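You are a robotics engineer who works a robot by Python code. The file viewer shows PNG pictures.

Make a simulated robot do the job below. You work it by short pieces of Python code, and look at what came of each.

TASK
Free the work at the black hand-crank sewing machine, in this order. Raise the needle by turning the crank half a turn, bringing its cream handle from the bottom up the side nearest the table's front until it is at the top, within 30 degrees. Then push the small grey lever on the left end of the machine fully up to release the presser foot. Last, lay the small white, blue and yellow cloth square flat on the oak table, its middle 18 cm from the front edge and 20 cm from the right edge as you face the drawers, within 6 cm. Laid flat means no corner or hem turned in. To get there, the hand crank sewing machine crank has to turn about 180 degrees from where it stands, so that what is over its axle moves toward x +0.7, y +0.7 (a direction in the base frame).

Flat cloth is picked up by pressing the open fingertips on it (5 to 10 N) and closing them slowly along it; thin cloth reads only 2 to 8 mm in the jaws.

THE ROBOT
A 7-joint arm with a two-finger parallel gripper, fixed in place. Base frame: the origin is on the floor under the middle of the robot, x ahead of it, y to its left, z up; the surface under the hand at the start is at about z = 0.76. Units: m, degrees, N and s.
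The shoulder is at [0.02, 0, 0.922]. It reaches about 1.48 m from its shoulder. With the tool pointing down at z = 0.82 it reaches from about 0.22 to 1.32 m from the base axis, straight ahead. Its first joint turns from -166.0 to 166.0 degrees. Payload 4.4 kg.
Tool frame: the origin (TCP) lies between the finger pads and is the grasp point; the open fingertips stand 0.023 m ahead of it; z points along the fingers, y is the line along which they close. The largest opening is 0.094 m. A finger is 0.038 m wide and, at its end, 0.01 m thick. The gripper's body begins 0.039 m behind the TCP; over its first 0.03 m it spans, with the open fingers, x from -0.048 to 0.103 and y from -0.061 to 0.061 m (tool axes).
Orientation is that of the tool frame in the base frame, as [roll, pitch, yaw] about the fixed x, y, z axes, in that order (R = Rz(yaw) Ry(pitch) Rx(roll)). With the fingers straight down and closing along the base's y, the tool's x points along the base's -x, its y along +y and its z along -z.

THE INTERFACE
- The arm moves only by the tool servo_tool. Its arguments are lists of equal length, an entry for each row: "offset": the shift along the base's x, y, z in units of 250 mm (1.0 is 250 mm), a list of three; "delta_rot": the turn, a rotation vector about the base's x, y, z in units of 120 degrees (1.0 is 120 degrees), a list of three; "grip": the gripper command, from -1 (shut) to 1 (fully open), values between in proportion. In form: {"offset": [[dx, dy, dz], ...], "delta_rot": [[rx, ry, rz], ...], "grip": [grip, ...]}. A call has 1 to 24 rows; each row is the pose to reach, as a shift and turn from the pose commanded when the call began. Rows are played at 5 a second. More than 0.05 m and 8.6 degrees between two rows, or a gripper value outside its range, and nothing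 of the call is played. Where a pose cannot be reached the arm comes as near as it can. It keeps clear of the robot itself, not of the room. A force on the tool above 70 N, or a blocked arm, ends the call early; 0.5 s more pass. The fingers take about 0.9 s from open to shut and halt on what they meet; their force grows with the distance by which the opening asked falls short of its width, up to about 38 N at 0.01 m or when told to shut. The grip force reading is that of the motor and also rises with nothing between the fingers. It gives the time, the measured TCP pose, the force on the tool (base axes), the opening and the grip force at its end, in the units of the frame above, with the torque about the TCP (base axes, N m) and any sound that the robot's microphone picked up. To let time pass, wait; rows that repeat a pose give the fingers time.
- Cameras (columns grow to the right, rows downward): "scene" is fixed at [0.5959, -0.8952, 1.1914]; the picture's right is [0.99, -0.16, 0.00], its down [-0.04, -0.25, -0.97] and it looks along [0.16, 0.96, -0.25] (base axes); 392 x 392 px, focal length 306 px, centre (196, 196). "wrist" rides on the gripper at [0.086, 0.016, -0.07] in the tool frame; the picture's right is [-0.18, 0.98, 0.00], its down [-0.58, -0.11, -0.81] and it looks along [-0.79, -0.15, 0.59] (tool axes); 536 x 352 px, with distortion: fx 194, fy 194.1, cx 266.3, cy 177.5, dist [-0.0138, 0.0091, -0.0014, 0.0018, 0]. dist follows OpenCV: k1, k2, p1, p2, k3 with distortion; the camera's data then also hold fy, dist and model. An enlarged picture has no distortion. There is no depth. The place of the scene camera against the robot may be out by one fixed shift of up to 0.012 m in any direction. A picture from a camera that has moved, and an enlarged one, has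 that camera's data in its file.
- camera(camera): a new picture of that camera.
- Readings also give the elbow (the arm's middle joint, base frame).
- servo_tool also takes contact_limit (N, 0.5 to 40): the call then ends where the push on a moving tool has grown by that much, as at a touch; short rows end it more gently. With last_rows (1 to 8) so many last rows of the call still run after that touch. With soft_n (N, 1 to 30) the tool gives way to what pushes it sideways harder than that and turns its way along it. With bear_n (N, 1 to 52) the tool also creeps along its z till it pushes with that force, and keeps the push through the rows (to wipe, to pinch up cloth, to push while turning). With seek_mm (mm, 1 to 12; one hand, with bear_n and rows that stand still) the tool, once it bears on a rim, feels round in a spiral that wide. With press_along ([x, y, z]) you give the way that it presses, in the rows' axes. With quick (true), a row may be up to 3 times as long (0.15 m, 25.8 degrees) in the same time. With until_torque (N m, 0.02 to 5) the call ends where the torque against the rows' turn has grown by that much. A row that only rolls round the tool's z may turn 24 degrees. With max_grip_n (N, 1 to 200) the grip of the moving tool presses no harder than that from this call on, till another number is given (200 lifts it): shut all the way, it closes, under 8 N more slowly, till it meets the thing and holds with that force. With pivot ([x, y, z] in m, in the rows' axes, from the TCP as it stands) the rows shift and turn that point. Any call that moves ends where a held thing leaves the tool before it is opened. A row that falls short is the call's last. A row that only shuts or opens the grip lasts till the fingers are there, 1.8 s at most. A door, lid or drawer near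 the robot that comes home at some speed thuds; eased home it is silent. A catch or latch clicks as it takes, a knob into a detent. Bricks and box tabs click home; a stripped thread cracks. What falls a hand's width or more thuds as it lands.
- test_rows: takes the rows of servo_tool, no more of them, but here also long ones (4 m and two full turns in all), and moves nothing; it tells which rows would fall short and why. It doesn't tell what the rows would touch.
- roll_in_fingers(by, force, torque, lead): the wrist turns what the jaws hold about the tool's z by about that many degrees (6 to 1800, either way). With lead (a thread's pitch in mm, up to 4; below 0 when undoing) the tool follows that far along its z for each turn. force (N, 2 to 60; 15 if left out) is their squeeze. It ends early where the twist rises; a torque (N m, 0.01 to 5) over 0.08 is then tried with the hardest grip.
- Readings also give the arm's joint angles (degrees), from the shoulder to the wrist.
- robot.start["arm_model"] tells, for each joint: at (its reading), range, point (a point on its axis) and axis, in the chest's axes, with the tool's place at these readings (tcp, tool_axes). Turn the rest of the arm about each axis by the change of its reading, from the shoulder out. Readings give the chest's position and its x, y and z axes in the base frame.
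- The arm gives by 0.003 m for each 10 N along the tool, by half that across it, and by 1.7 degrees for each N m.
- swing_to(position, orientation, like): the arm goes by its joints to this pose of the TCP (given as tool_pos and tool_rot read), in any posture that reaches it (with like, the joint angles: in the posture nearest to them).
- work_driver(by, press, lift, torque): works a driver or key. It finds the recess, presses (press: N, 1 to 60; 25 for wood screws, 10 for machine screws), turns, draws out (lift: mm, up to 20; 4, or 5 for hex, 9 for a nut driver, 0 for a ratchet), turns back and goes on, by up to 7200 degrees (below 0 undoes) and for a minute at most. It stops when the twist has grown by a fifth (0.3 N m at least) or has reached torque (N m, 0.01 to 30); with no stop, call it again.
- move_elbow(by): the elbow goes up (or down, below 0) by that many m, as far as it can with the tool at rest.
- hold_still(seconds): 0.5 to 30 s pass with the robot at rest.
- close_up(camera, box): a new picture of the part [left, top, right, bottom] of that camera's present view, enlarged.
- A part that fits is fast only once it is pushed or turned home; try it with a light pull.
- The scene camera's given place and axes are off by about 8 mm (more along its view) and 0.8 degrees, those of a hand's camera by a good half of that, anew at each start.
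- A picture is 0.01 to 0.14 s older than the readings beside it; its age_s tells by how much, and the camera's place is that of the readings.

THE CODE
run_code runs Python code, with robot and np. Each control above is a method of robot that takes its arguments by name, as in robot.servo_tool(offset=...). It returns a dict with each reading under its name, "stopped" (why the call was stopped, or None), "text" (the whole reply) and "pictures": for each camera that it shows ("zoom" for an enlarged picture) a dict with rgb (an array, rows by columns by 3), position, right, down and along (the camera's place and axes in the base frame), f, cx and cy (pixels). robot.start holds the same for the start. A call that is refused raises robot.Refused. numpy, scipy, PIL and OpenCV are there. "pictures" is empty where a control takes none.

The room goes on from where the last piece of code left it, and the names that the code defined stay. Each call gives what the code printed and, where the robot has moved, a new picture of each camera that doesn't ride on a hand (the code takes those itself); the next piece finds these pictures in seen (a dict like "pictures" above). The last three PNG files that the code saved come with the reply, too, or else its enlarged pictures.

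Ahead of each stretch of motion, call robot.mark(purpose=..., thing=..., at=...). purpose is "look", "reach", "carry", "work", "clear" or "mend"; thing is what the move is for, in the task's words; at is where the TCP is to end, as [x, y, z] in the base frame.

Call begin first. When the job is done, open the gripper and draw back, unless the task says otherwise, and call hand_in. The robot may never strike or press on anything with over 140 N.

Request:
begin()

```text
The code runs in /workdir/runs/start0.
time: 0.0
tool_pos: [0.326, 0.5629, 1.1872]
tool_rot: [-180.0, -0.1, 180.0]
ft_force: [0.6, -0.3, -0.5]
torque: [0.03, -0.04, -0.03]
gripper_width: 0.0939
grasp_force: 0.0
joint angles: [-61.4, -12.4, 25.2, 101.0, 0.0, 66.2, 61.4]
elbow: [0.0438, 0.0455, 1.5712]
chest position: [0.0, -0.0007, 0.923]
chest axes: [[1.0, -0.0002, 0.0], [0.0002, 1.0, 0.0], [0.0, 0.0, 1.0]]
at 0 s; pictures: scene
```

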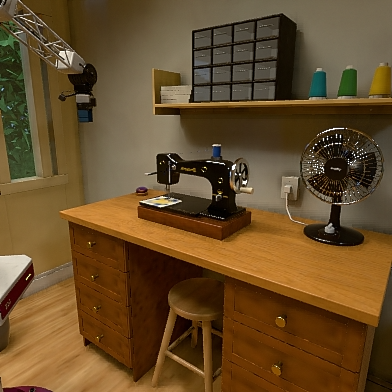

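```python
print({k:v for k,v in robot.start.items() if k not in('pictures',)})
from PIL import Image
def save(p,n): Image.fromarray(p['rgb']).save(n)
r=robot.close_up(camera='scene',box=[125,130,275,280]); save(r['pictures']['zoom'],'a.png'); print({k:v for k,v in r['pictures']['zoom'].items() if k!='rgb'}, r['pictures']['zoom']['rgb'].shape)
r=robot.camera(camera='wrist'); save(r['pictures']['wrist'],'b.png');print({k:v for k,v in r['pictures']['wrist'].items() if k!='rgb'})
```

```text
{'stopped': None, 'text': 'time: 0.0\ntool_pos: [0.326, 0.5629, 1.1872]\ntool_rot: [-180.0, -0.1, 180.0]\nft_force: [0.6, -0.3, -0.5]\ntorque: [0.03, -0.04, -0.03]\ngripper_width: 0.0939\ngrasp_force: 0.0\njoint angles: [-61.4, -12.4, 25.2, 101.0, 0.0, 66.2, 61.4]\nelbow: [0.0438, 0.0455, 1.5712]\nchest position: [0.0, -0.0007, 0.923]\nchest axes: [[1.0, -0.0002, 0.0], [0.0002, 1.0, 0.0], [0.0, 0.0, 1.0]]', 'time': 0.0, 'tool_pos': [0.326, 0.5629, 1.1872], 'tool_rot': [-180.0, -0.1, 180.0], 'ft_force': [0.6, -0.3, -0.5], 'torque': [0.03, -0.04, -0.03], 'gripper_width': 0.0939, 'grasp_force': 0.0, 'joint angles': [-61.4, -12.4, 25.2, 101.0, 0.0, 66.2, 61.4], 'elbow': [0.0438, 0.0455, 1.5712], 'chest position': [0.0, -0.0007, 0.923], 'chest axes': [[1.0, -0.0002, 0.0], [0.0002, 1.0, 0.0], [0.0, 0.0, 1.0]], 'arm_model': {'at': [-61.42, -12.38, 25.17, 100.98, 0.0, 66.21, 61.43], 'range': [[-164.0, 164.0], [-84.0, 118.0], [-26.0, 95.0], [2.0, 147.0], [-164.0, 164.0], [-115.0, 115.0], [-172.0, 172.0]], 'point': [[0.02, 0.0, -0.2219], [0.02, 0.0, 0.0], [-0.0147, -0.0636, 0.3301], [0.044, 0.0441, 0.6489], [0.1408, 0.2218, 0.6132], [0.3266, 0.5628, 0.4421], [0.3266, 0.5629, 0.3721]], 'axis': [[0.0, 0.0, -1.0], [-0.8782, 0.4784, 0.0], [-0.8782, 0.4784, 0.0], [-0.8782, 0.4784, 0.0], [0.4378, 0.8036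, -0.4032], [-0.8782, 0.4784, 0.0], [0.0002, 0.0002, -1.0]], 'slides': [False, False, False, False, False, False, False], 'tcp': [0.3266, 0.5629, 0.2651], 'tool_axes': [[-1.0, 0.0002, -0.0002], [0.0002, 1.0, 0.0002], [0.0002, 0.0002, -1.0]]}}
{'position': array([ 0.5959, -0.8952,  1.1914]), 'right': array([ 0.9865, -0.164 ,  0.    ]), 'down': array([-0.041 , -0.2468, -0.9682]), 'along': array([ 0.1588,  0.9551, -0.2502]), 'f': 798.8, 'cx': 185.5, 'cy': 172.5, 'age_s': 0.071} (392, 392, 3)
{'position': array([0.2399, 0.5797, 1.2573]), 'right': array([0.1853, 0.9826, 0.0021]), 'down': array([ 0.5801, -0.1111,  0.807 ]), 'along': array([ 0.7931, -0.1484, -0.5906]), 'f': 194.0, 'cx': 266.3, 'cy': 177.5, 'fy': 194.1, 'dist': array([-0.0138,  0.0091, -0.0014,  0.0018,  0.    ]), 'model': 'radial', 'age_s': 0.038}
at 0 s; pictures: a.png, b.png
```

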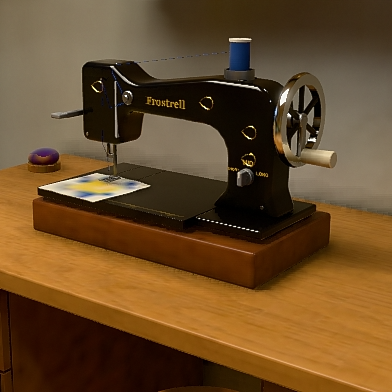

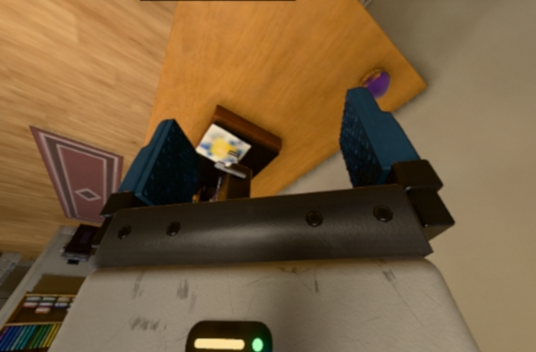

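```python
P={}
def zoom(cam,box,n,up=2):
    r=robot.close_up(camera=cam,box=box); p=r['pictures']['zoom']; P[n]=p
    im=Image.fromarray(p['rgb']); im=im.resize((im.width*up,im.height*up),Image.LANCZOS); im.save(n+'.png'); print(n,p['rgb'].shape,p['f'],p['cx'],p['cy']); return p
zoom('scene',[205,145,270,210],'s_crank')
zoom('scene',[130,150,195,215],'s_lever')
zoom('wrist',[160,90,330,202],'w0')
P['s']=robot.camera(camera='scene')['pictures']['scene']; P['w0full']=robot.camera(camera='wrist')['pictures']['wrist']
```

```text
s_crank (392, 392, 3) 1843.5 -54.3 307.6
s_lever (392, 392, 3) 1843.5 398.0 277.4
w0 (351, 536, 3) 605.3 335.6 273.8
at 0 s; pictures: s_crank.png, s_lever.png, w0.png
```

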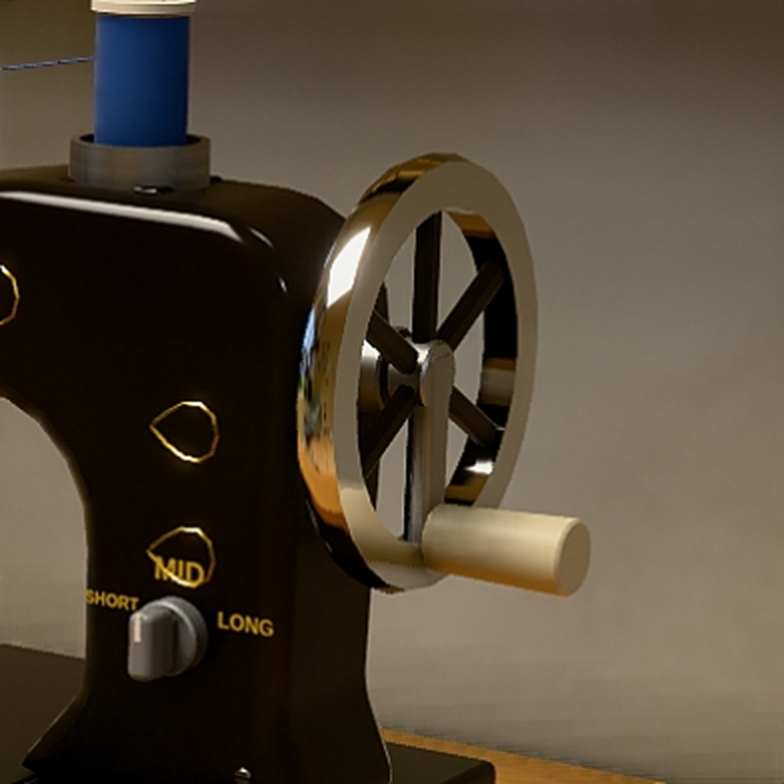

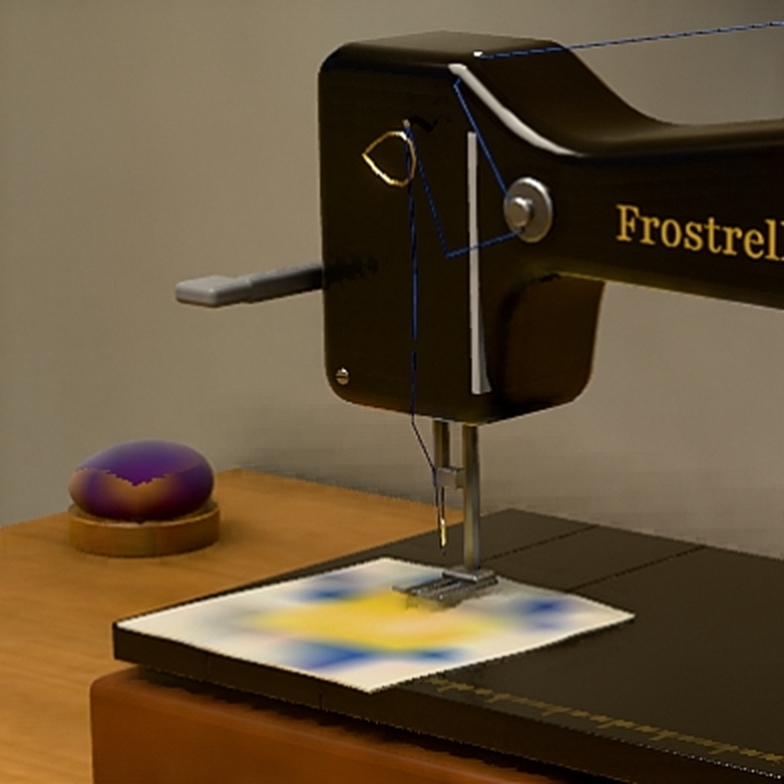

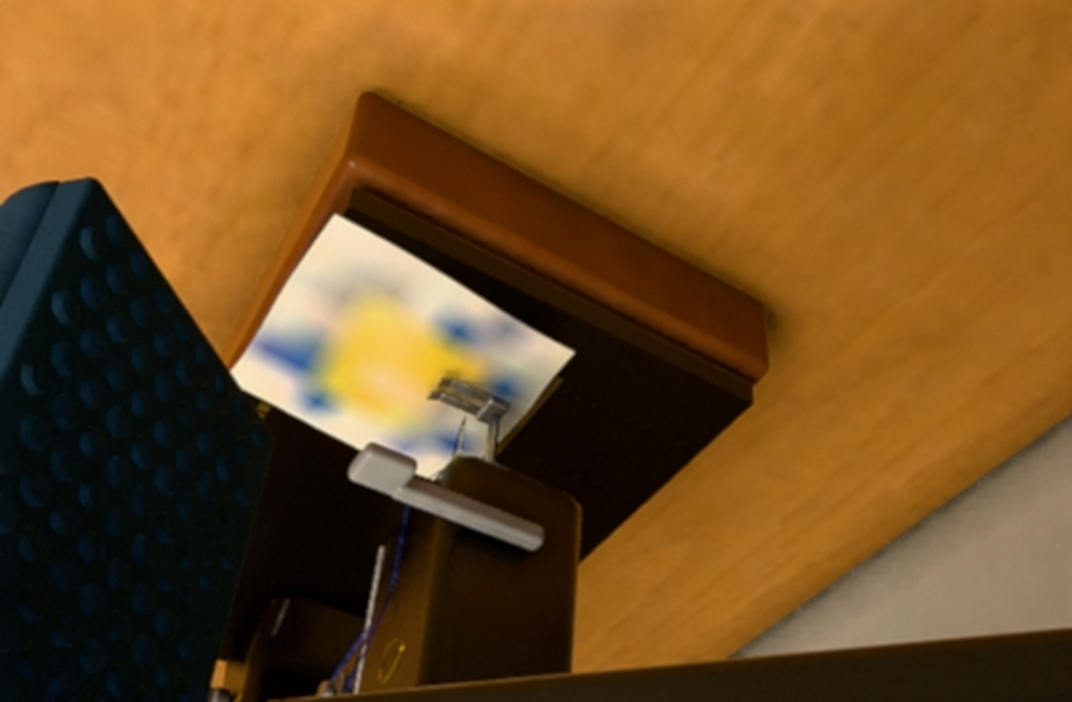

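```python
import cv2
np.set_printoptions(precision=4,suppress=True)
def ray(p,u,v,s=1):
    if s!=1: u=(u+.5)/s-.5; v=(v+.5)/s-.5
    if 'dist' in p and p['dist'] is not None:
        K=np.array([[p['f'],0,p['cx']],[0,p.get('fy',p['f']),p['cy']],[0,0,1]])
        x,y=cv2.undistortPoints(np.array([[[u,v]]],float),K,np.array(p['dist']))[0,0]
    else: x=(u-p['cx'])/p['f']; y=(v-p['cy'])/p['f']
    d=p['along']+x*p['right']+y*p['down']; return np.array(p['position']),d/np.linalg.norm(d)
def tri(*rs):
    A=np.zeros((3,3));b=np.zeros(3)
    for o,d in rs:
        M=np.eye(3)-np.outer(d,d);A+=M;b+=M@o
    x=np.linalg.solve(A,b); return x,[round(float(np.linalg.norm(np.cross(x-o,d))),4) for o,d in rs]
def onz(r,z): o,d=r; return o+d*(z-o[2])/d[2]
def proj(p,x,s=1):
    d=np.array(x)-p['position']; z=d@p['along']; return (np.array([p['cx']+p['f']*(d@p['right'])/z,p['cy']+p['f']*(d@p['down'])/z])+.5)*s-.5
for n,a,b in [('cloth FL',(116,623),(336,213)),('cloth BL',(388,558),(575,352)),('paddle',(212,285),(384,464)),('footfront',(402,590),(438,390)),('base FL top',(95,680),(353,163)),('bed BL top',(515,509),(752,402)),('bed FL top',(113,624),(346,212))]:
    print(n,tri(ray(P['s_lever'],*a,2),ray(P['w0'],*b,2)))
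print('cushion',tri(ray(P['s_lever'],142,475,2),ray(P['w0full'],377,83)))
print('table BL',tri(ray(P['s_lever'],238,468,2),ray(P['w0full'],427,86)))
for n,uv in [('FL',(60,212)),('FR',(378,316)),('R',(391,268))]: print(n,onz(ray(P['s'],*uv),.76))
zoom('scene',[327,265,392,330],'s_FR');zoom('scene',[50,180,115,245],'s_FL');zoom('scene',[130,140,260,270],'s_mach')
```

```text
cloth FL (array([0.5545, 0.3773, 0.8369]), [0.0121, 0.0121])
cloth BL (array([0.6563, 0.4567, 0.8348]), [0.0115, 0.0115])
paddle (array([0.5942, 0.3987, 0.9504]), [0.0124, 0.0124])
footfront (array([0.6588, 0.3854, 0.8426]), [0.0094, 0.0094])
base FL top (array([0.5461, 0.3851, 0.8146]), [0.0118, 0.0118])
bed BL top (array([0.712 , 0.537 , 0.8315]), [0.0116, 0.0116])
bed FL top (array([0.5542, 0.3814, 0.836 ]), [0.0111, 0.0111])
cushion (array([0.5555, 0.8105, 0.7861]), [0.0171, 0.0171])
table BL (array([0.6052, 0.9595, 0.7549]), [0.0133, 0.0133])
FL [0.1912 0.5603 0.76  ]
FR [ 1.0956 -0.3746  0.76  ]
R [ 1.2981 -0.1804  0.76  ]
s_FR (392, 392, 3) 1843.5 -790.0 -416.1
s_FL (392, 392, 3) 1843.5 880.5 96.5
s_mach (392, 392, 3) 921.7 199.0 168.9
at 0 s; pictures: s_FR.png, s_FL.png, s_mach.png
```

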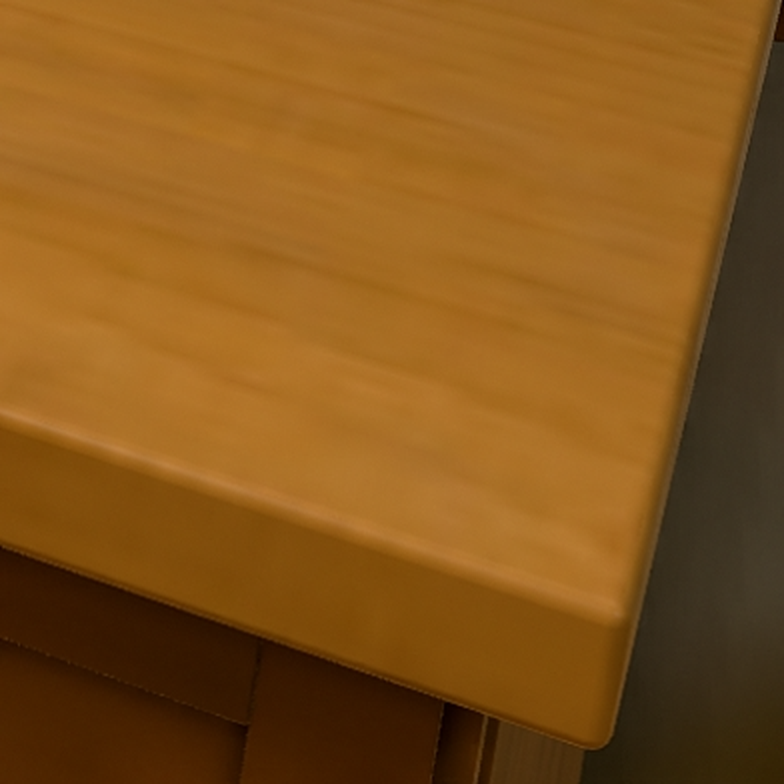

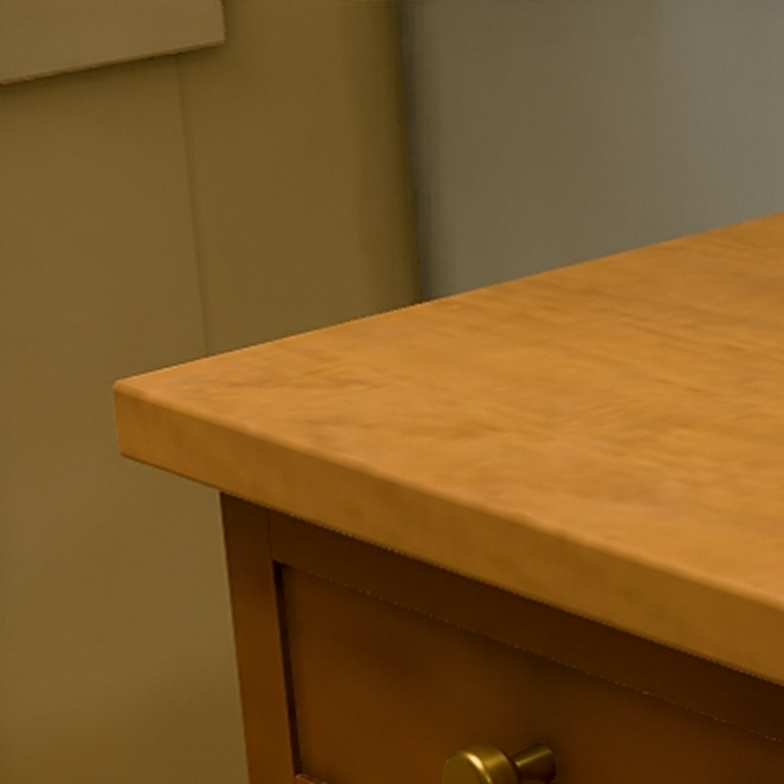

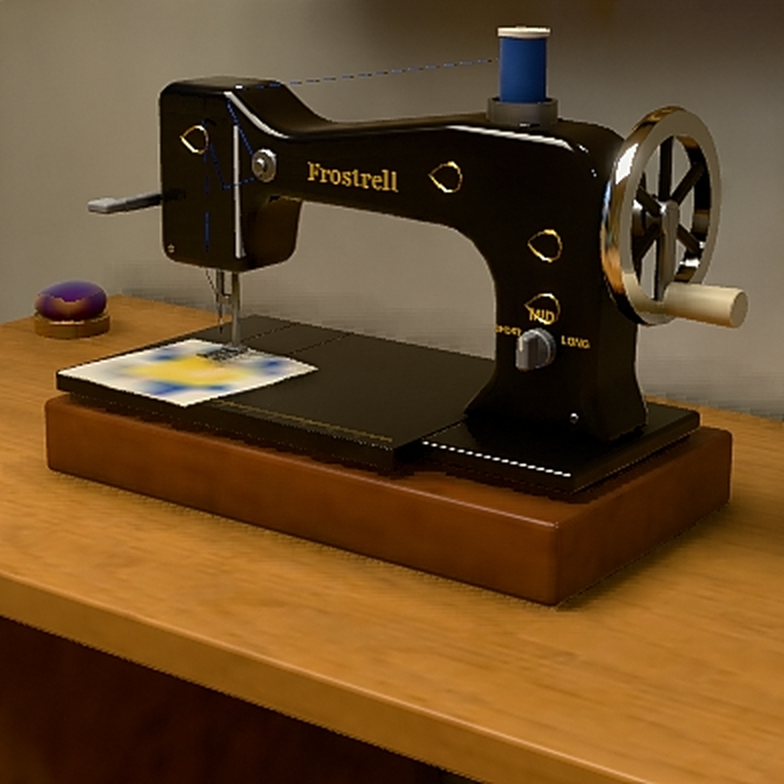

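```python
for n,uv in [('FL',(47,469)),('FR',(556,606)),('BR',(732,502))]: print(n,onz(ray(P['s_mach'],*uv,2),.76))
print(onz(ray(P['s_FR'],628,618,2),.76),onz(ray(P['s_FR'],779,0,2),.76),onz(ray(P['s_FL'],112,382,2),.76))
print('wrist: base FL bottom',onz(ray(P['w0'],365,90,2),.76),'BL',onz(ray(P['w0'],767,303,2),.76),'table BL',onz(ray(P['w0full'],427,86),.76))
p=zoom('scene',[48,58,113,123],'s_grip0')
T=np.array([0.326,0.5629,1.1872])
for d in [(0,0,0),(0,-.052,-.023),(0,.052,-.023),(-.086,.016,.07)]: print(proj(p,T+d,2))
zoom('wrist',[0,0,536,352],'w0all')
zoom('scene',[0,0,392,392],'s0all')
```

```text
FL [0.5523 0.4157 0.76  ]
FR [0.8577 0.1041 0.76  ]
BR [1.024  0.2642 0.76  ]
[ 1.0973 -0.3756  0.76  ] [ 1.3145 -0.1638  0.76  ] [0.1862 0.5671 0.76  ]
wrist: base FL bottom [0.532  0.3826 0.76  ] BL [0.6953 0.5477 0.76  ] table BL [0.5857 0.9477 0.76  ]
s_grip0 (392, 392, 3) 1843.5 892.6 832.2
[406.278  723.9859]
[383.99   791.4011]
[438.2815 785.8047]
[148.292  524.4313]
w0all (351, 536, 3) 192.6 268.1 176.2
s0all (392, 392, 3) 305.7 196.0 196.0
at 0 s; pictures: s_grip0.png, w0all.png, s0all.png
```

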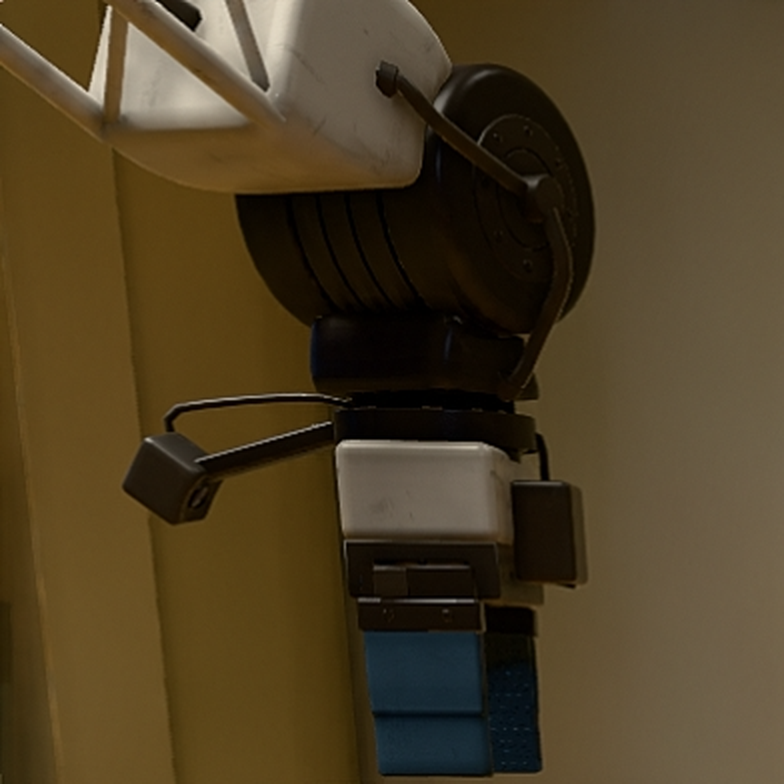

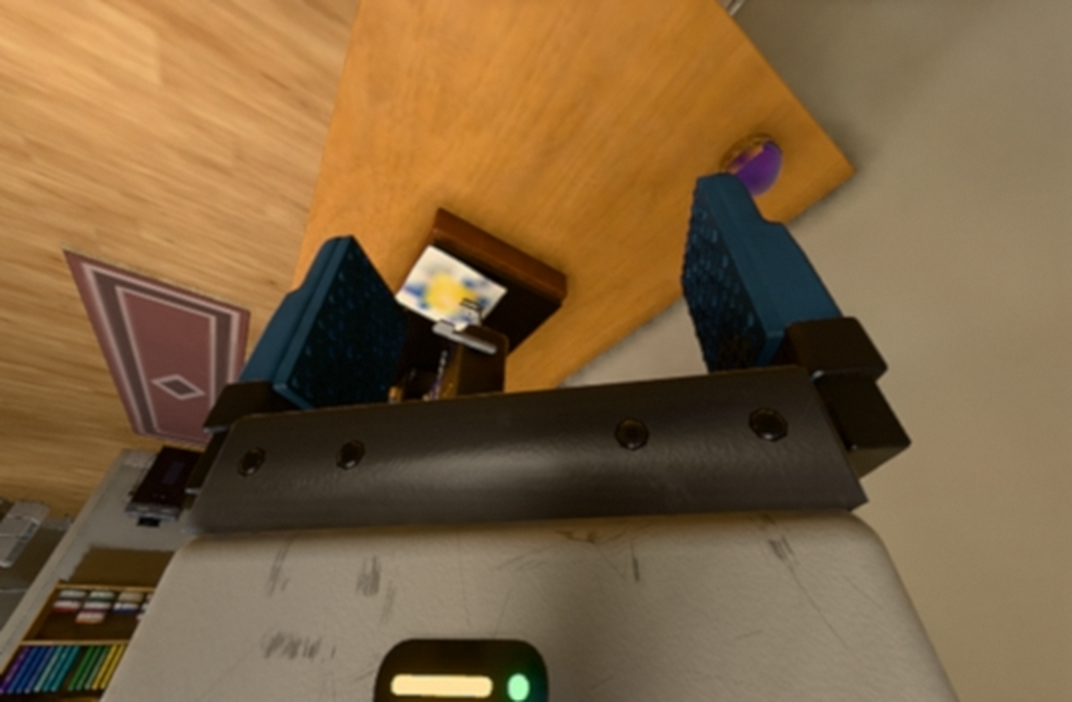

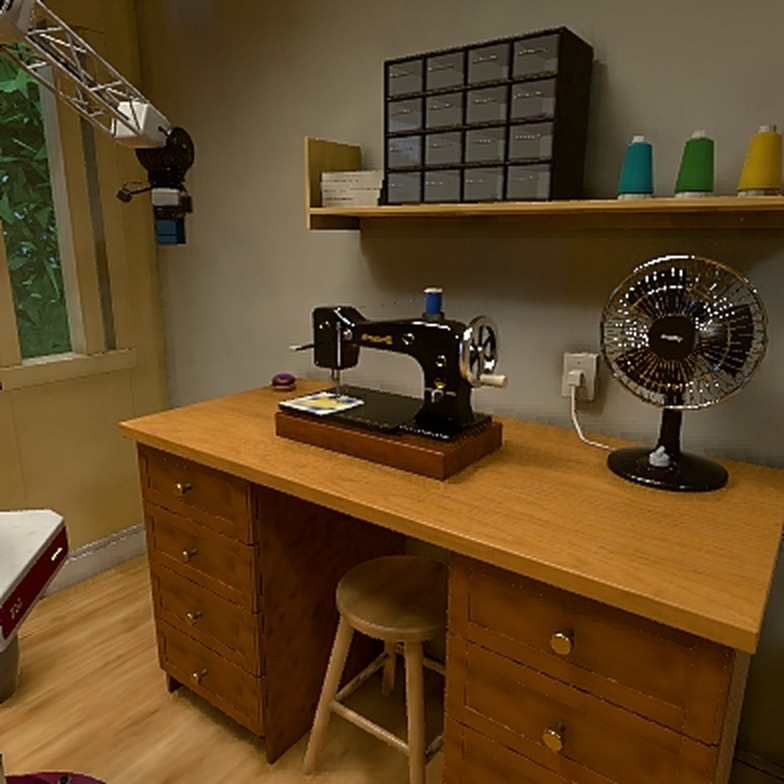

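```python
from scipy.spatial.transform import Rotation as Rot
from scipy.optimize import least_squares
o,d=ray(P['s_grip0'],430,775,2); t=T+[0,-.057,-.023]-o; t/=np.linalg.norm(t)
RS=Rot.from_rotvec(np.cross(d,t)); DS=np.zeros(3); print(RS.as_rotvec(degrees=True))
def cs(p):
    q=dict(p)
    for k in('right','down','along'): q[k]=RS.apply(p[k])
    q['position']=p['position']+DS
    return q
for n,a,b in [('cloth FL',(116,623),(336,213)),('cloth BL',(388,558),(575,352)),('paddle',(212,285),(384,464)),('footfront',(402,590),(438,390)),('base FL top',(95,680),(353,163)),('bed BL top',(515,509),(752,402)),('bed FL top',(113,624),(346,212))]:
    print(n,tri(ray(cs(P['s_lever']),*a,2),ray(P['w0'],*b,2)))
print('base FL bot',tri(ray(cs(P['s_mach']),47,469,2),ray(P['w0'],365,90,2)))
print('table BL',tri(ray(cs(P['s_lever']),238,468,2),ray(P['w0all'],857,171,2)))
for z in(.76,.75):
  B={n:onz(ray(cs(P['s_mach']),*uv,2),z) for n,uv in [('FL',(47,469)),('FR',(556,606)),('BR',(732,502))]}; print(B)
  tb=[onz(ray(cs(P['s_FR']),628,618,2),z),onz(ray(cs(P['s_FR']),779,0,2),z),onz(ray(cs(P['s_FL']),112,382,2),z)];print(tb)
  for a in (B['FR']-B['FL'],B['BR']-B['FR'],tb[0]-tb[2],tb[1]-tb[0]): print(np.linalg.norm(a),np.degrees(np.arctan2(a[1],a[0])))
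  print('fan',onz(ray(cs(P['s0all']),668,470,2),z))
```

```text
[-0.2242 -0.0302  0.6714]
cloth FL (array([0.5461, 0.3774, 0.8357]), [0.0045, 0.0045])
cloth BL (array([0.6462, 0.4571, 0.8346]), [0.0039, 0.0039])
paddle (array([0.5842, 0.4006, 0.95  ]), [0.0052, 0.0052])
footfront (array([0.6493, 0.3865, 0.8422]), [0.0022, 0.0022])
base FL top (array([0.5379, 0.3849, 0.8132]), [0.0041, 0.0041])
bed BL top (array([0.7006, 0.5367, 0.8318]), [0.0039, 0.0039])
bed FL top (array([0.5458, 0.3815, 0.8348]), [0.0035, 0.0035])
base FL bot (array([0.535 , 0.3837, 0.7627]), [0.004, 0.004])
table BL (array([0.5917, 0.9546, 0.7554]), [0.0029, 0.0029])
{'FL': array([0.5379, 0.3979, 0.76  ]), 'FR': array([0.844 , 0.0967, 0.76  ]), 'BR': array([1.0065, 0.2559, 0.76  ])}
[array([ 1.0894, -0.3736,  0.76  ]), array([ 1.302 , -0.1613,  0.76  ]), array([0.1751, 0.5407, 0.76  ])]
0.42947794231083886 -44.54019822442586
0.22753823047515467 44.41189668767108
1.2930530487974576 -45.00002648597269
0.3004500288162303 44.95237594091806
fan [1.271  0.0864 0.76  ]
{'FL': array([0.5365, 0.4279, 0.75  ]), 'FR': array([0.8498, 0.1197, 0.75  ]), 'BR': array([1.0161, 0.2826, 0.75  ])}
[array([ 1.1009, -0.3615,  0.75  ]), array([ 1.3184, -0.1443,  0.75  ]), array([0.1653, 0.574 , 0.75  ])]
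0.4394333883542055 -44.54019822442583
0.23281264471889937 44.41189668767105
1.3230264620750993 -45.00002648597269
0.30741456355930474 44.952375940918024
fan [1.2867 0.1091 0.75  ]
at 0 s; pictures: none, as the robot has not moved
```

```python
U=np.array([1,-1,0])/2**.5; V=np.array([1,1,0])/2**.5; Z=np.array([0,0,1.]); M=np.array([U,V,Z])
def uvz(x): return M@np.array(x)
def xyz(*a): return M.T@np.array(a if len(a)==3 else a[0])
def onp(r,n,c): o,d=r; return o+d*(c-o@n)/(d@n)
for v in (.765,.78):
  for n,uv in [('end',(573,556)),('root',(440,539)),('hub',(437,372)),('wheel top',(455,160)),('wheel bot',(412,590)),('spool',(142,12))]:
    x=onp(ray(cs(P['s_crank']),*uv,2),V,v); print(n,uvz(x),x)
def rotof(r): return Rot.from_euler('xyz',r['tool_rot'],degrees=True)
def frame(z,x):
    z=np.array(z,float);z/=np.linalg.norm(z);x=np.array(x,float);x=x-z*(x@z);x/=np.linalg.norm(x);return Rot.from_matrix(np.array([x,np.cross(z,x),z]).T)
CP=np.array(robot.start['tool_pos']); CR=rotof(robot.start); CG=1.0
def mkrows(ps,rs,gs):
    return dict(offset=[((np.array(p)-CP)/.25).tolist() for p in ps],delta_rot=[((r*CR.inv()).as_rotvec(degrees=True)/120).tolist() for r in rs],grip=[float(g) for g in gs])
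RB=frame([0,1,0],[-1,0,0])
def slerp(a,b,t): return Rot.from_rotvec((b*a.inv()).as_rotvec()*t)*a
ps=[xyz(.12,.58,1.06),xyz(.5,.6,.95),xyz(.63,.71,.93),xyz(.575,.775,.93),xyz(.575,.72,.98),xyz(.575,.775,1.035)]
rs=[slerp(CR,RB,.5)]+[RB]*5
print(robot.test_rows(**mkrows(ps,rs,[1]*6))['text'])
```

```text
end [0.5896 0.765  0.9311] [0.9579 0.124  0.9311]
root [0.5454 0.765  0.93  ] [0.9266 0.1553 0.93  ]
hub [0.5422 0.765  0.9811] [0.9243 0.1576 0.9811]
wheel top [0.5454 0.765  1.0452] [0.9266 0.1553 1.0452]
wheel bot [0.5366 0.765  0.9126] [0.9203 0.1615 0.9126]
spool [0.4351 0.765  1.0823] [0.8486 0.2333 1.0823]
end [0.5825 0.78   0.9271] [0.9634 0.1397 0.9271]
root [0.5376 0.78   0.9259] [0.9317 0.1714 0.9259]
hub [0.5343 0.78   0.9779] [0.9294 0.1737 0.9779]
wheel top [0.5375 0.78   1.0429] [0.9316 0.1714 1.0429]
wheel bot [0.5286 0.78   0.9084] [0.9253 0.1778 0.9084]
spool [0.4256 0.78   1.0806] [0.8525 0.2506 1.0806]
every row is in reach
at 0 s; pictures: scene
```

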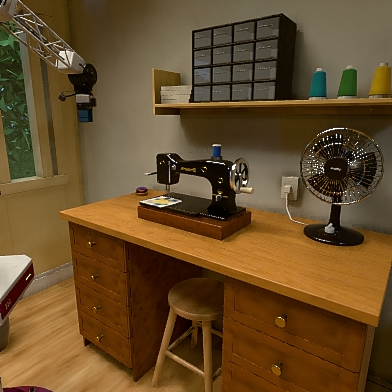

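```python
from scipy.interpolate import CubicSpline, PchipInterpolator
def gw(w): return 2*w/.094-1
def show(r): print('uvz',uvz(r['tool_pos']),'rot',r['tool_rot'],'F uvz',uvz(r['ft_force']).round(1),'tq',r['torque'],'w',r['gripper_width'],r['grasp_force'],'J',r['joint angles'],'stop',r['stopped'],'t',r['time']); [print('  >',l) for l in r['text'].split('\n') if l.split(':')[0] not in('time','tool_pos','tool_rot','ft_force','torque','gripper_width','grasp_force','joint angles','elbow','chest position','chest axes')]
def play(ps,rs,gs,**kw):
    global CP,CR,CG,last
    r=robot.servo_tool(**mkrows(ps,rs,gs),**kw); last=r
    if r['stopped'] or 'soft_n' in kw or 'bear_n' in kw: CP=np.array(r['tool_pos']);CR=rotof(r)
    else: CP=np.array(ps[-1]);CR=rs[-1]
    CG=gs[-1]; show(r); return r
def plan(wps,step=.04,astep=7.5,nmin=2,ease=.6):
    pts=[CP];rr=[CR];gg=[CG]
    for w in wps:
        pts.append(np.array(w[0]));rr.append(w[1] if len(w)>1 and w[1] is not None else rr[-1]);gg.append(w[2] if len(w)>2 else gg[-1])
    s=np.cumsum([0]+[max(np.linalg.norm(pts[i+1]-pts[i])/step,np.degrees((rr[i+1]*rr[i].inv()).magnitude())/astep,1e-3) for i in range(len(wps))])
    fp=PchipInterpolator(s,np.array([uvz(p) for p in pts]));fr=PchipInterpolator(s,np.array([(r*CR.inv()).as_rotvec() for r in rr]))
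    n=max(nmin,int(np.ceil(s[-1])))
    while True:
        t=np.linspace(0,1,n+1);t=((1-ease)*t+ease*(3*t*t-2*t**3))*s[-1]
        ps=[xyz(p) for p in fp(t)];rs=[Rot.from_rotvec(v)*CR for v in fr(t)]
        if max(np.linalg.norm(ps[i+1]-ps[i]) for i in range(n))<=step*1.12 and max(np.degrees((rs[i+1]*rs[i].inv()).magnitude()) for i in range(n))<=astep*1.12: break
        n+=1
    return ps[1:],rs[1:],list(np.interp(t,s,gg))[1:]
def go(wps,step=.04,astep=7.5,nmin=2,ease=.6,**kw):
    ps,rs,gs=plan(wps,step,astep,nmin,ease)
    for i in range(0,len(ps),24):
        r=play(ps[i:i+24],rs[i:i+24],gs[i:i+24],**kw)
        if r['stopped']: break
    return r
robot.mark(purpose='reach',thing='cream handle of the crank',at=xyz(.575,.775,.929).tolist())
go([(xyz(.14,.57,1.09),slerp(CR,RB,.45),1),(xyz(.52,.61,.98),slerp(CR,RB,.85),gw(.07))])
zoom('wrist',[0,0,536,352],'w1all'); zoom('scene',[160,130,290,260],'s1')
print(proj(P['w1all'],xyz(.575,.775,.929)))
```

```text
uvz [0.5206 0.6103 0.9812] rot [103.6, -0.1, 179.9] F uvz [ 0.4  0.4 -0.8] tq [0.0, 0.01, -0.01] w 0.0688 0.0 J [7.9, 3.9, 47.1, 84.7, 75.0, 85.7, -46.0] stop None t 4.8
  > joints allow a turn about the tool's z of: [220.0, -130.0]
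w1all (351, 536, 3) 192.6 268.1 176.2
s1 (392, 392, 3) 921.7 108.6 199.0
[266.8074 187.5062]
at 5 s; pictures: scene, w1all.png, s1.png
```

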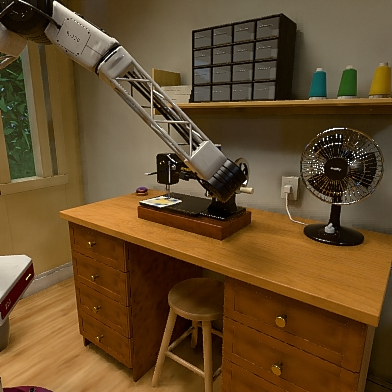

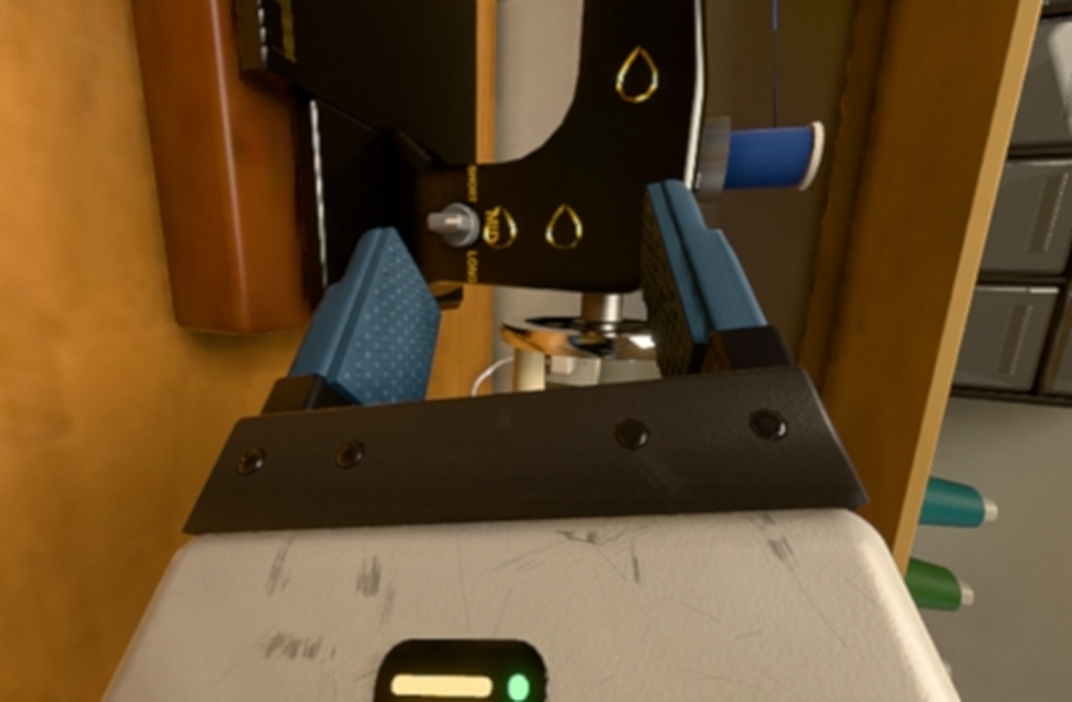

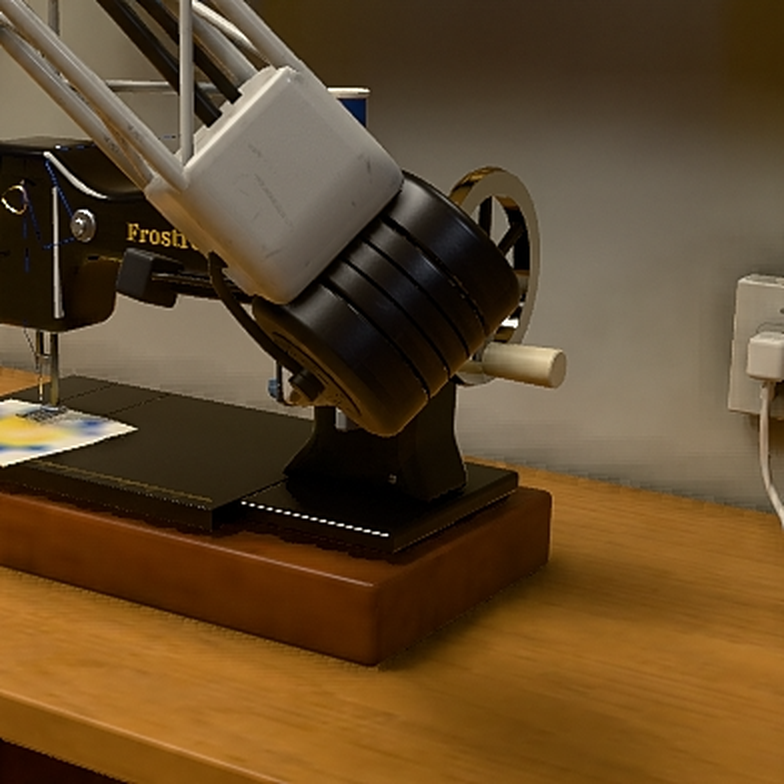

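```python
zoom('wrist',[200,50,430,201],'w1z')
go([(xyz(.625,.715,.929),RB,gw(.06))],step=.03)
zoom('wrist',[0,0,536,352],'w2all'); zoom('wrist',[200,20,430,171],'w2z');
```

```text
w1z (351, 536, 3) 449.3 155.4 295.9
uvz [0.6246 0.7151 0.93  ] rot [90.0, -0.1, -179.8] F uvz [-0.5 -0.1  0.3] tq [-0.02, 0.01, 0.0] w 0.0602 0.1 J [7.0, 22.2, 43.3, 68.8, 85.0, 95.2, -44.4] stop None t 6.4
  > joints allow a turn about the tool's z of: [220.0, -140.0]
w2all (351, 536, 3) 192.6 268.1 176.2
w2z (351, 536, 3) 449.3 155.6 365.4
at 6 s; pictures: scene, w1z.png, w2all.png, w2z.png
```

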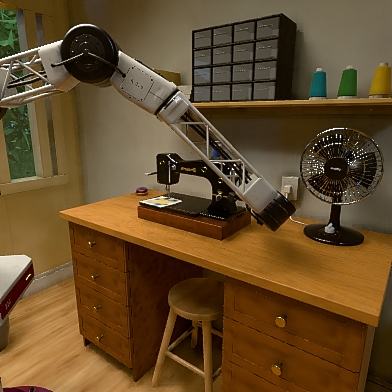

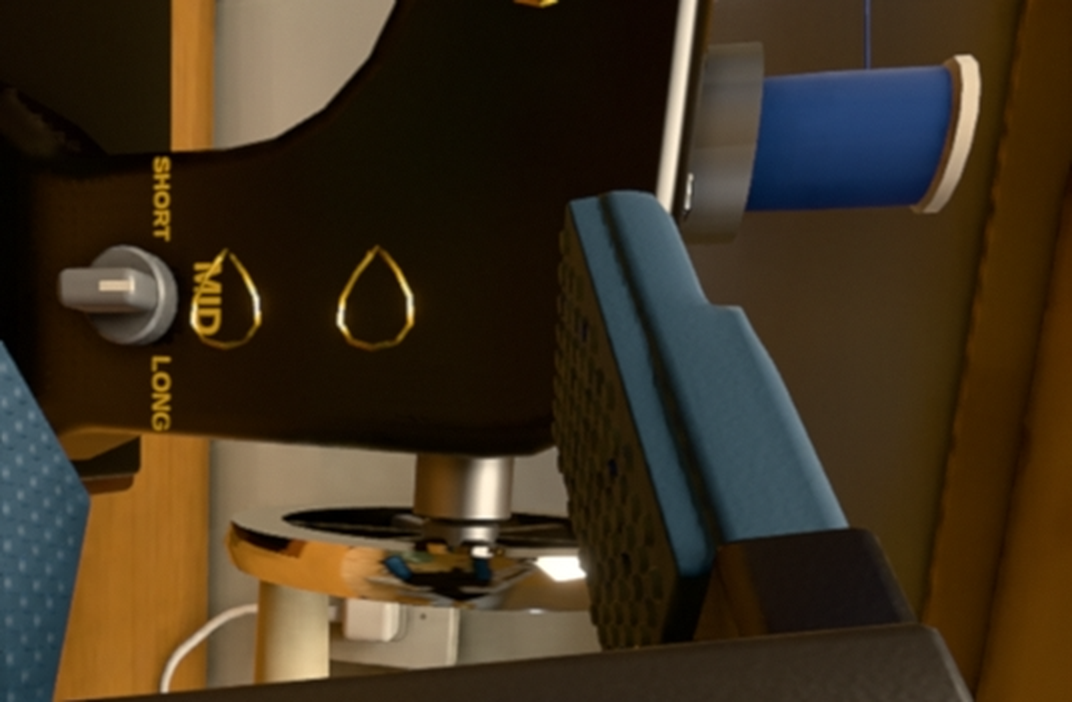

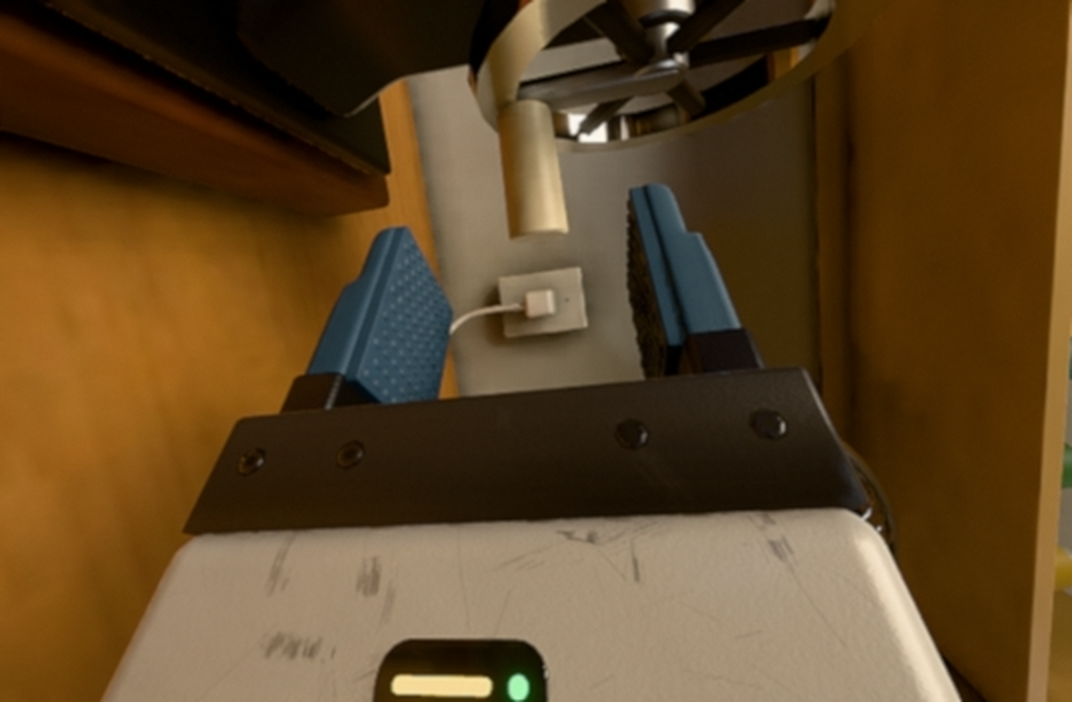

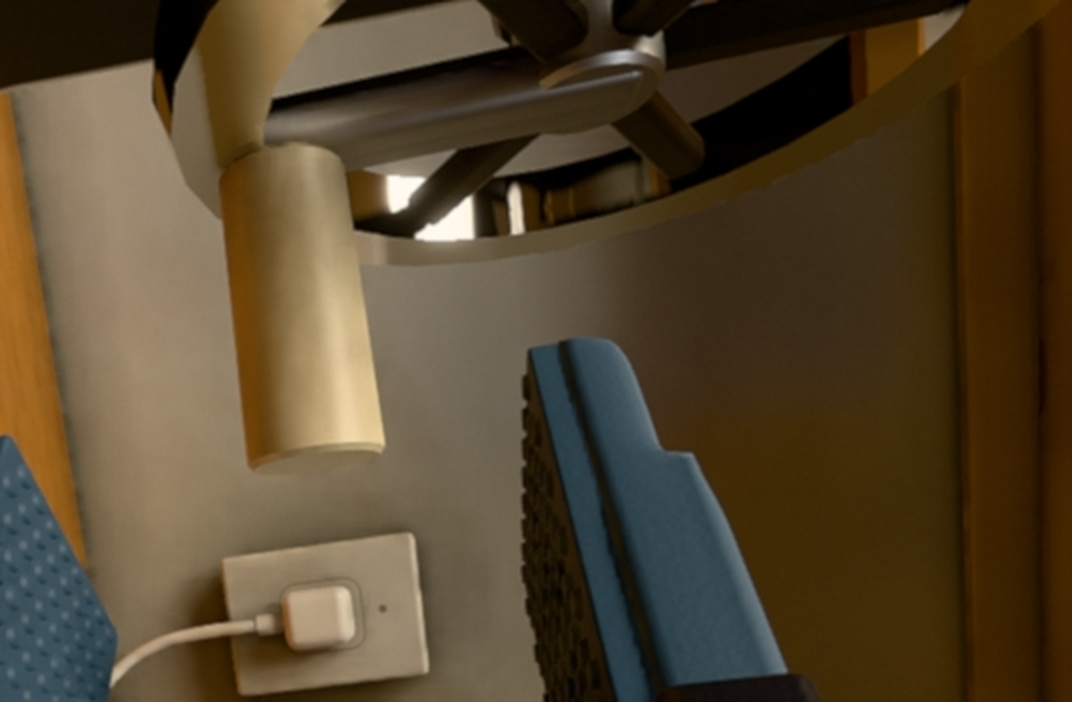

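```python
OBS={
'end':[('s_crank',573,556),('w2z',317,460)],
'hub':[('s_crank',437,372),('w2z',598,98)],
'baseFR':[('s_mach',556,606),('w1all',176,325)],
'knob':[('s_crank',137,627),('w1z',114,286)],
'tear2':[('s_crank',151,428),('w1z',377,247)],
'tear3':[('s_mach',429,176),('w1all',640,46)],
'sock':[('w2z',383,608),('w1z',422,617)],
'clothFL':[('s_lever',116,623),('w0',336,213)],
'clothBL':[('s_lever',388,558),('w0',575,352)],
'bedBL':[('s_lever',515,509),('w0',752,402)],
'baseFL':[('s_mach',47,469),('w0',365,90)],
'tableBL':[('s_lever',238,468),('w0all',857,171)],
'paddle':[('s_lever',212,285),('w0',384,464)],
}
R0=rotof(robot.start); pw=P['w0full']
CAMR=R0.inv()*Rot.from_matrix(np.array([pw['right'],pw['down'],pw['along']]).T); CAMP=R0.inv().apply(pw['position']-T)
def corr(p,k,th):
    q=dict(p); Rc=Rot.from_matrix(np.array([p['right'],p['down'],p['along']]).T)
    e=th[:6] if k[0]=='s' else th[6:12]
    m=(Rc*Rot.from_rotvec(e[3:])).as_matrix(); q['right'],q['down'],q['along']=m.T; q['position']=p['position']+Rc.apply(e[:3]); return q
FING=[(.0939,(352,237),(697,180)),(.0688,(392,228),(647,186)),(.0602,(407,227),(629,189))]
KNOWN=[('s_grip0',430,775,T+[0,-.057,-.023])]
def ba():
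    global TH,PT
    names=list(OBS); x0=np.concatenate([np.zeros(12),[.018,.023,0]]+[tri(*[ray(P[k],u,v,2) for k,u,v in OBS[n]])[0] for n in names])
    def res(x):
        th=x[:12]; o=list(th/np.array([.008,.008,.012,.012,.012,.012,.004,.004,.005,.007,.007,.007]))
        o+=list((x[12:15]-[.018,.023,0])/[.002,.001,.001])
        C={k:corr(P[k],k,th) for k in set([a[0] for n in names for a in OBS[n]]+[a[0] for a in KNOWN])}
        for i,n in enumerate(names):
            for k,u,v in OBS[n]: o+=list((proj(C[k],x[15+3*i:18+3*i],2)-[u,v])/(2 if 'all' in k else 3))
        for k,u,v,X in KNOWN: o+=list((proj(C[k],X,2)-[u,v])/4)
        q=dict(P['w0all']); q['right'],q['down'],q['along']=CAMR.as_matrix().T; q['position']=CAMP; q=corr(q,'w',th)
        for w,a,b in FING:
            o+=list((proj(q,[x[12],-w/2-x[14],x[13]],2)-a)/4)+list((proj(q,[x[12],w/2+x[14],x[13]],2)-b)/4)
        return np.array(o)
    s=least_squares(res,x0,x_scale=.01); TH=s.x[:12]; cov=np.linalg.inv(s.jac.T@s.jac)
    print('cost',s.cost,len(s.fun)-len(x0),TH,s.x[12:15]); PT={}
    for i,n in enumerate(names):
        j=slice(15+3*i,18+3*i);PT[n]=s.x[j]; print(n,uvz(s.x[j]),np.sqrt(np.diag(M@cov[j,j]@M.T)))
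ba()
def cr(k,u,v): return ray(corr(P[k],k,TH),u,v,2)
def cp(k,x): return proj(corr(P[k],k,TH),x,2)
v=uvz(PT['end'])[1]
print('root',uvz(onp(cr('w2z',283,178),V,v)),uvz(onp(cr('s_crank',440,539),V,v)),'dia',uvz(onp(cr('w2z',248,465),V,v)),uvz(onp(cr('w2z',385,447),V,v)))
print('axle',uvz(onp(cr('w1z',463,490),V,v)),'handle',uvz(onp(cr('w1z',293,640),V,v)))
```

```text
cost 5.973309970028787 27 [ 0.001   0.0014 -0.0152 -0.0046 -0.0074 -0.006   0.002   0.004   0.0048
 -0.0066  0.0014 -0.0045] [0.0195 0.0228 0.0009]
end [0.597  0.7675 0.9298] [0.0015 0.0053 0.001 ]
hub [0.5492 0.7675 0.9804] [0.0019 0.0039 0.001 ]
baseFR [0.5426 0.6529 0.7625] [0.0017 0.0033 0.0028]
knob [0.481  0.7074 0.9021] [0.0015 0.0034 0.0016]
tear2 [0.4686 0.7328 0.959 ] [0.0017 0.0039 0.0013]
tear3 [0.3949 0.73   0.9944] [0.0072 0.0125 0.0019]
sock [0.6295 1.0629 0.9207] [0.0022 0.0119 0.0025]
clothFL [0.1249 0.657  0.835 ] [0.0025 0.0026 0.0015]
clothBL [0.1389 0.7851 0.8342] [0.0025 0.0028 0.0017]
bedBL [0.121  0.8805 0.8315] [0.0027 0.0031 0.002 ]
baseFL [0.1136 0.6538 0.7615] [0.0028 0.003  0.0024]
tableBL [-0.2521  1.0993  0.7534] [0.0042 0.0059 0.0041]
paddle [0.1336 0.7009 0.9508] [0.0023 0.0022 0.0013]
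root [0.5517 0.7675 0.9298] [0.5523 0.7675 0.9286] dia [0.5961 0.7675 0.9177] [0.5965 0.7675 0.9416]
axle [0.5282 0.7675 0.9794] handle [0.5774 0.7675 0.9301]
at 6 s; pictures: none, as the robot has not moved
```

```python
H0=xyz(.588,.7675,.9295)
robot.mark(purpose='reach',thing='cream handle of the crank',at=H0.tolist())
ps,rs,gs=plan([(H0,RB,gw(.045))],step=.018)
play(ps+[ps[-1]],rs+[rs[-1]],gs+[-1],max_grip_n=15)
zoom('wrist',[0,0,536,352],'w3all');
```

```text
uvz [0.5896 0.7683 0.9296] rot [89.8, -0.2, 179.8] F uvz [-0.8 -0.5  3.6] tq [0.05, 0.06, -0.02] w 0.0235 14.3 J [3.1, 22.6, 43.0, 68.6, 88.0, 92.1, -44.1] stop None t 9.2
  > joints allow a turn about the tool's z of: [220.0, -140.0]
w3all (351, 536, 3) 192.6 268.1 176.2
at 9 s; pictures: scene, w3all.png
```

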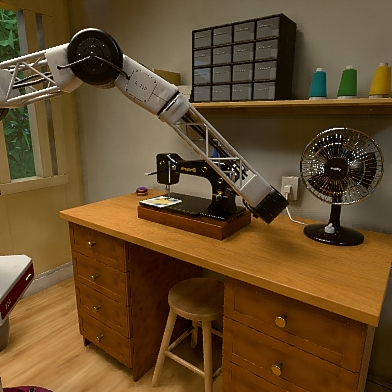

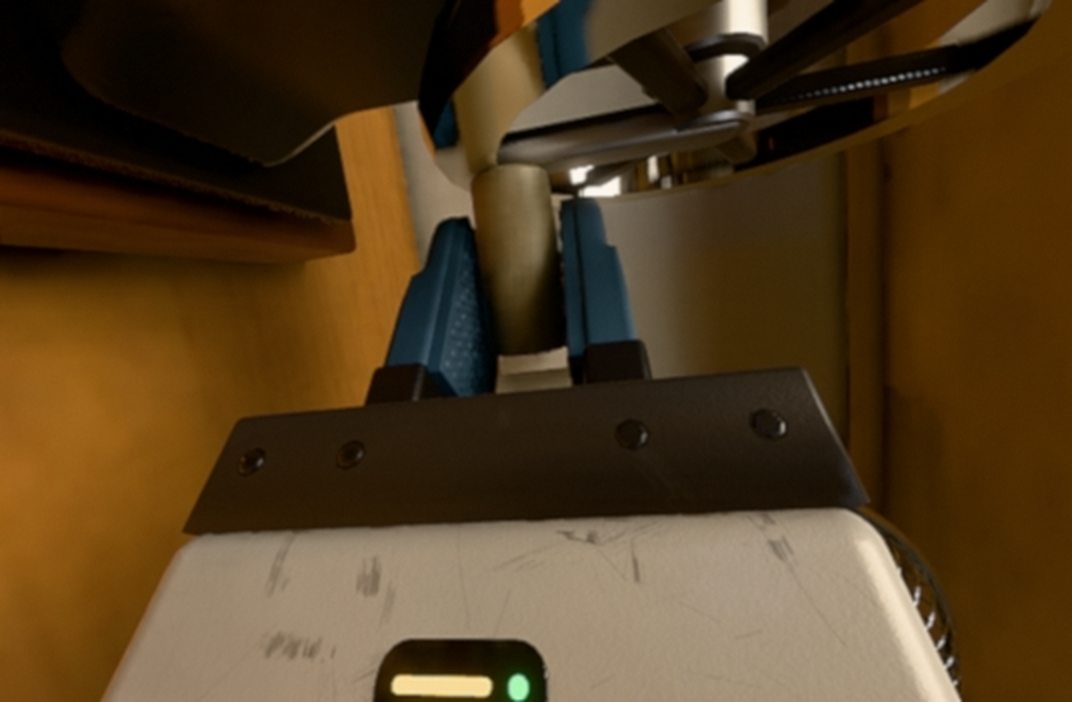

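```python
def arc(a): a=np.radians(a); return xyz(.588,.7675-.0502*np.sin(a),.9802-.0502*np.cos(a))
robot.mark(purpose='work',thing='crank of the sewing machine',at=arc(180).tolist())
A=[6,16,27,38,49,60]
play([arc(a) for a in A],[RB]*len(A),[-1]*len(A))
zoom('wrist',[0,0,536,352],'w4all');zoom('scene',[130,140,260,270],'s4');
```

```text
uvz [0.5902 0.7225 0.9521] rot [90.2, -0.6, 179.7] F uvz [ -3.8 -11.2 -10.3] tq [-0.07, 0.14, -0.08] w 0.0235 13.7 J [5.2, 18.7, 43.8, 72.1, 86.4, 93.4, -44.1] stop None t 10.8
  > joints allow a turn about the tool's z of: [220.0, -140.0]
w4all (351, 536, 3) 192.6 268.1 176.2
s4 (392, 392, 3) 921.7 199.0 168.9
at 11 s; pictures: scene, w4all.png, s4.png
```

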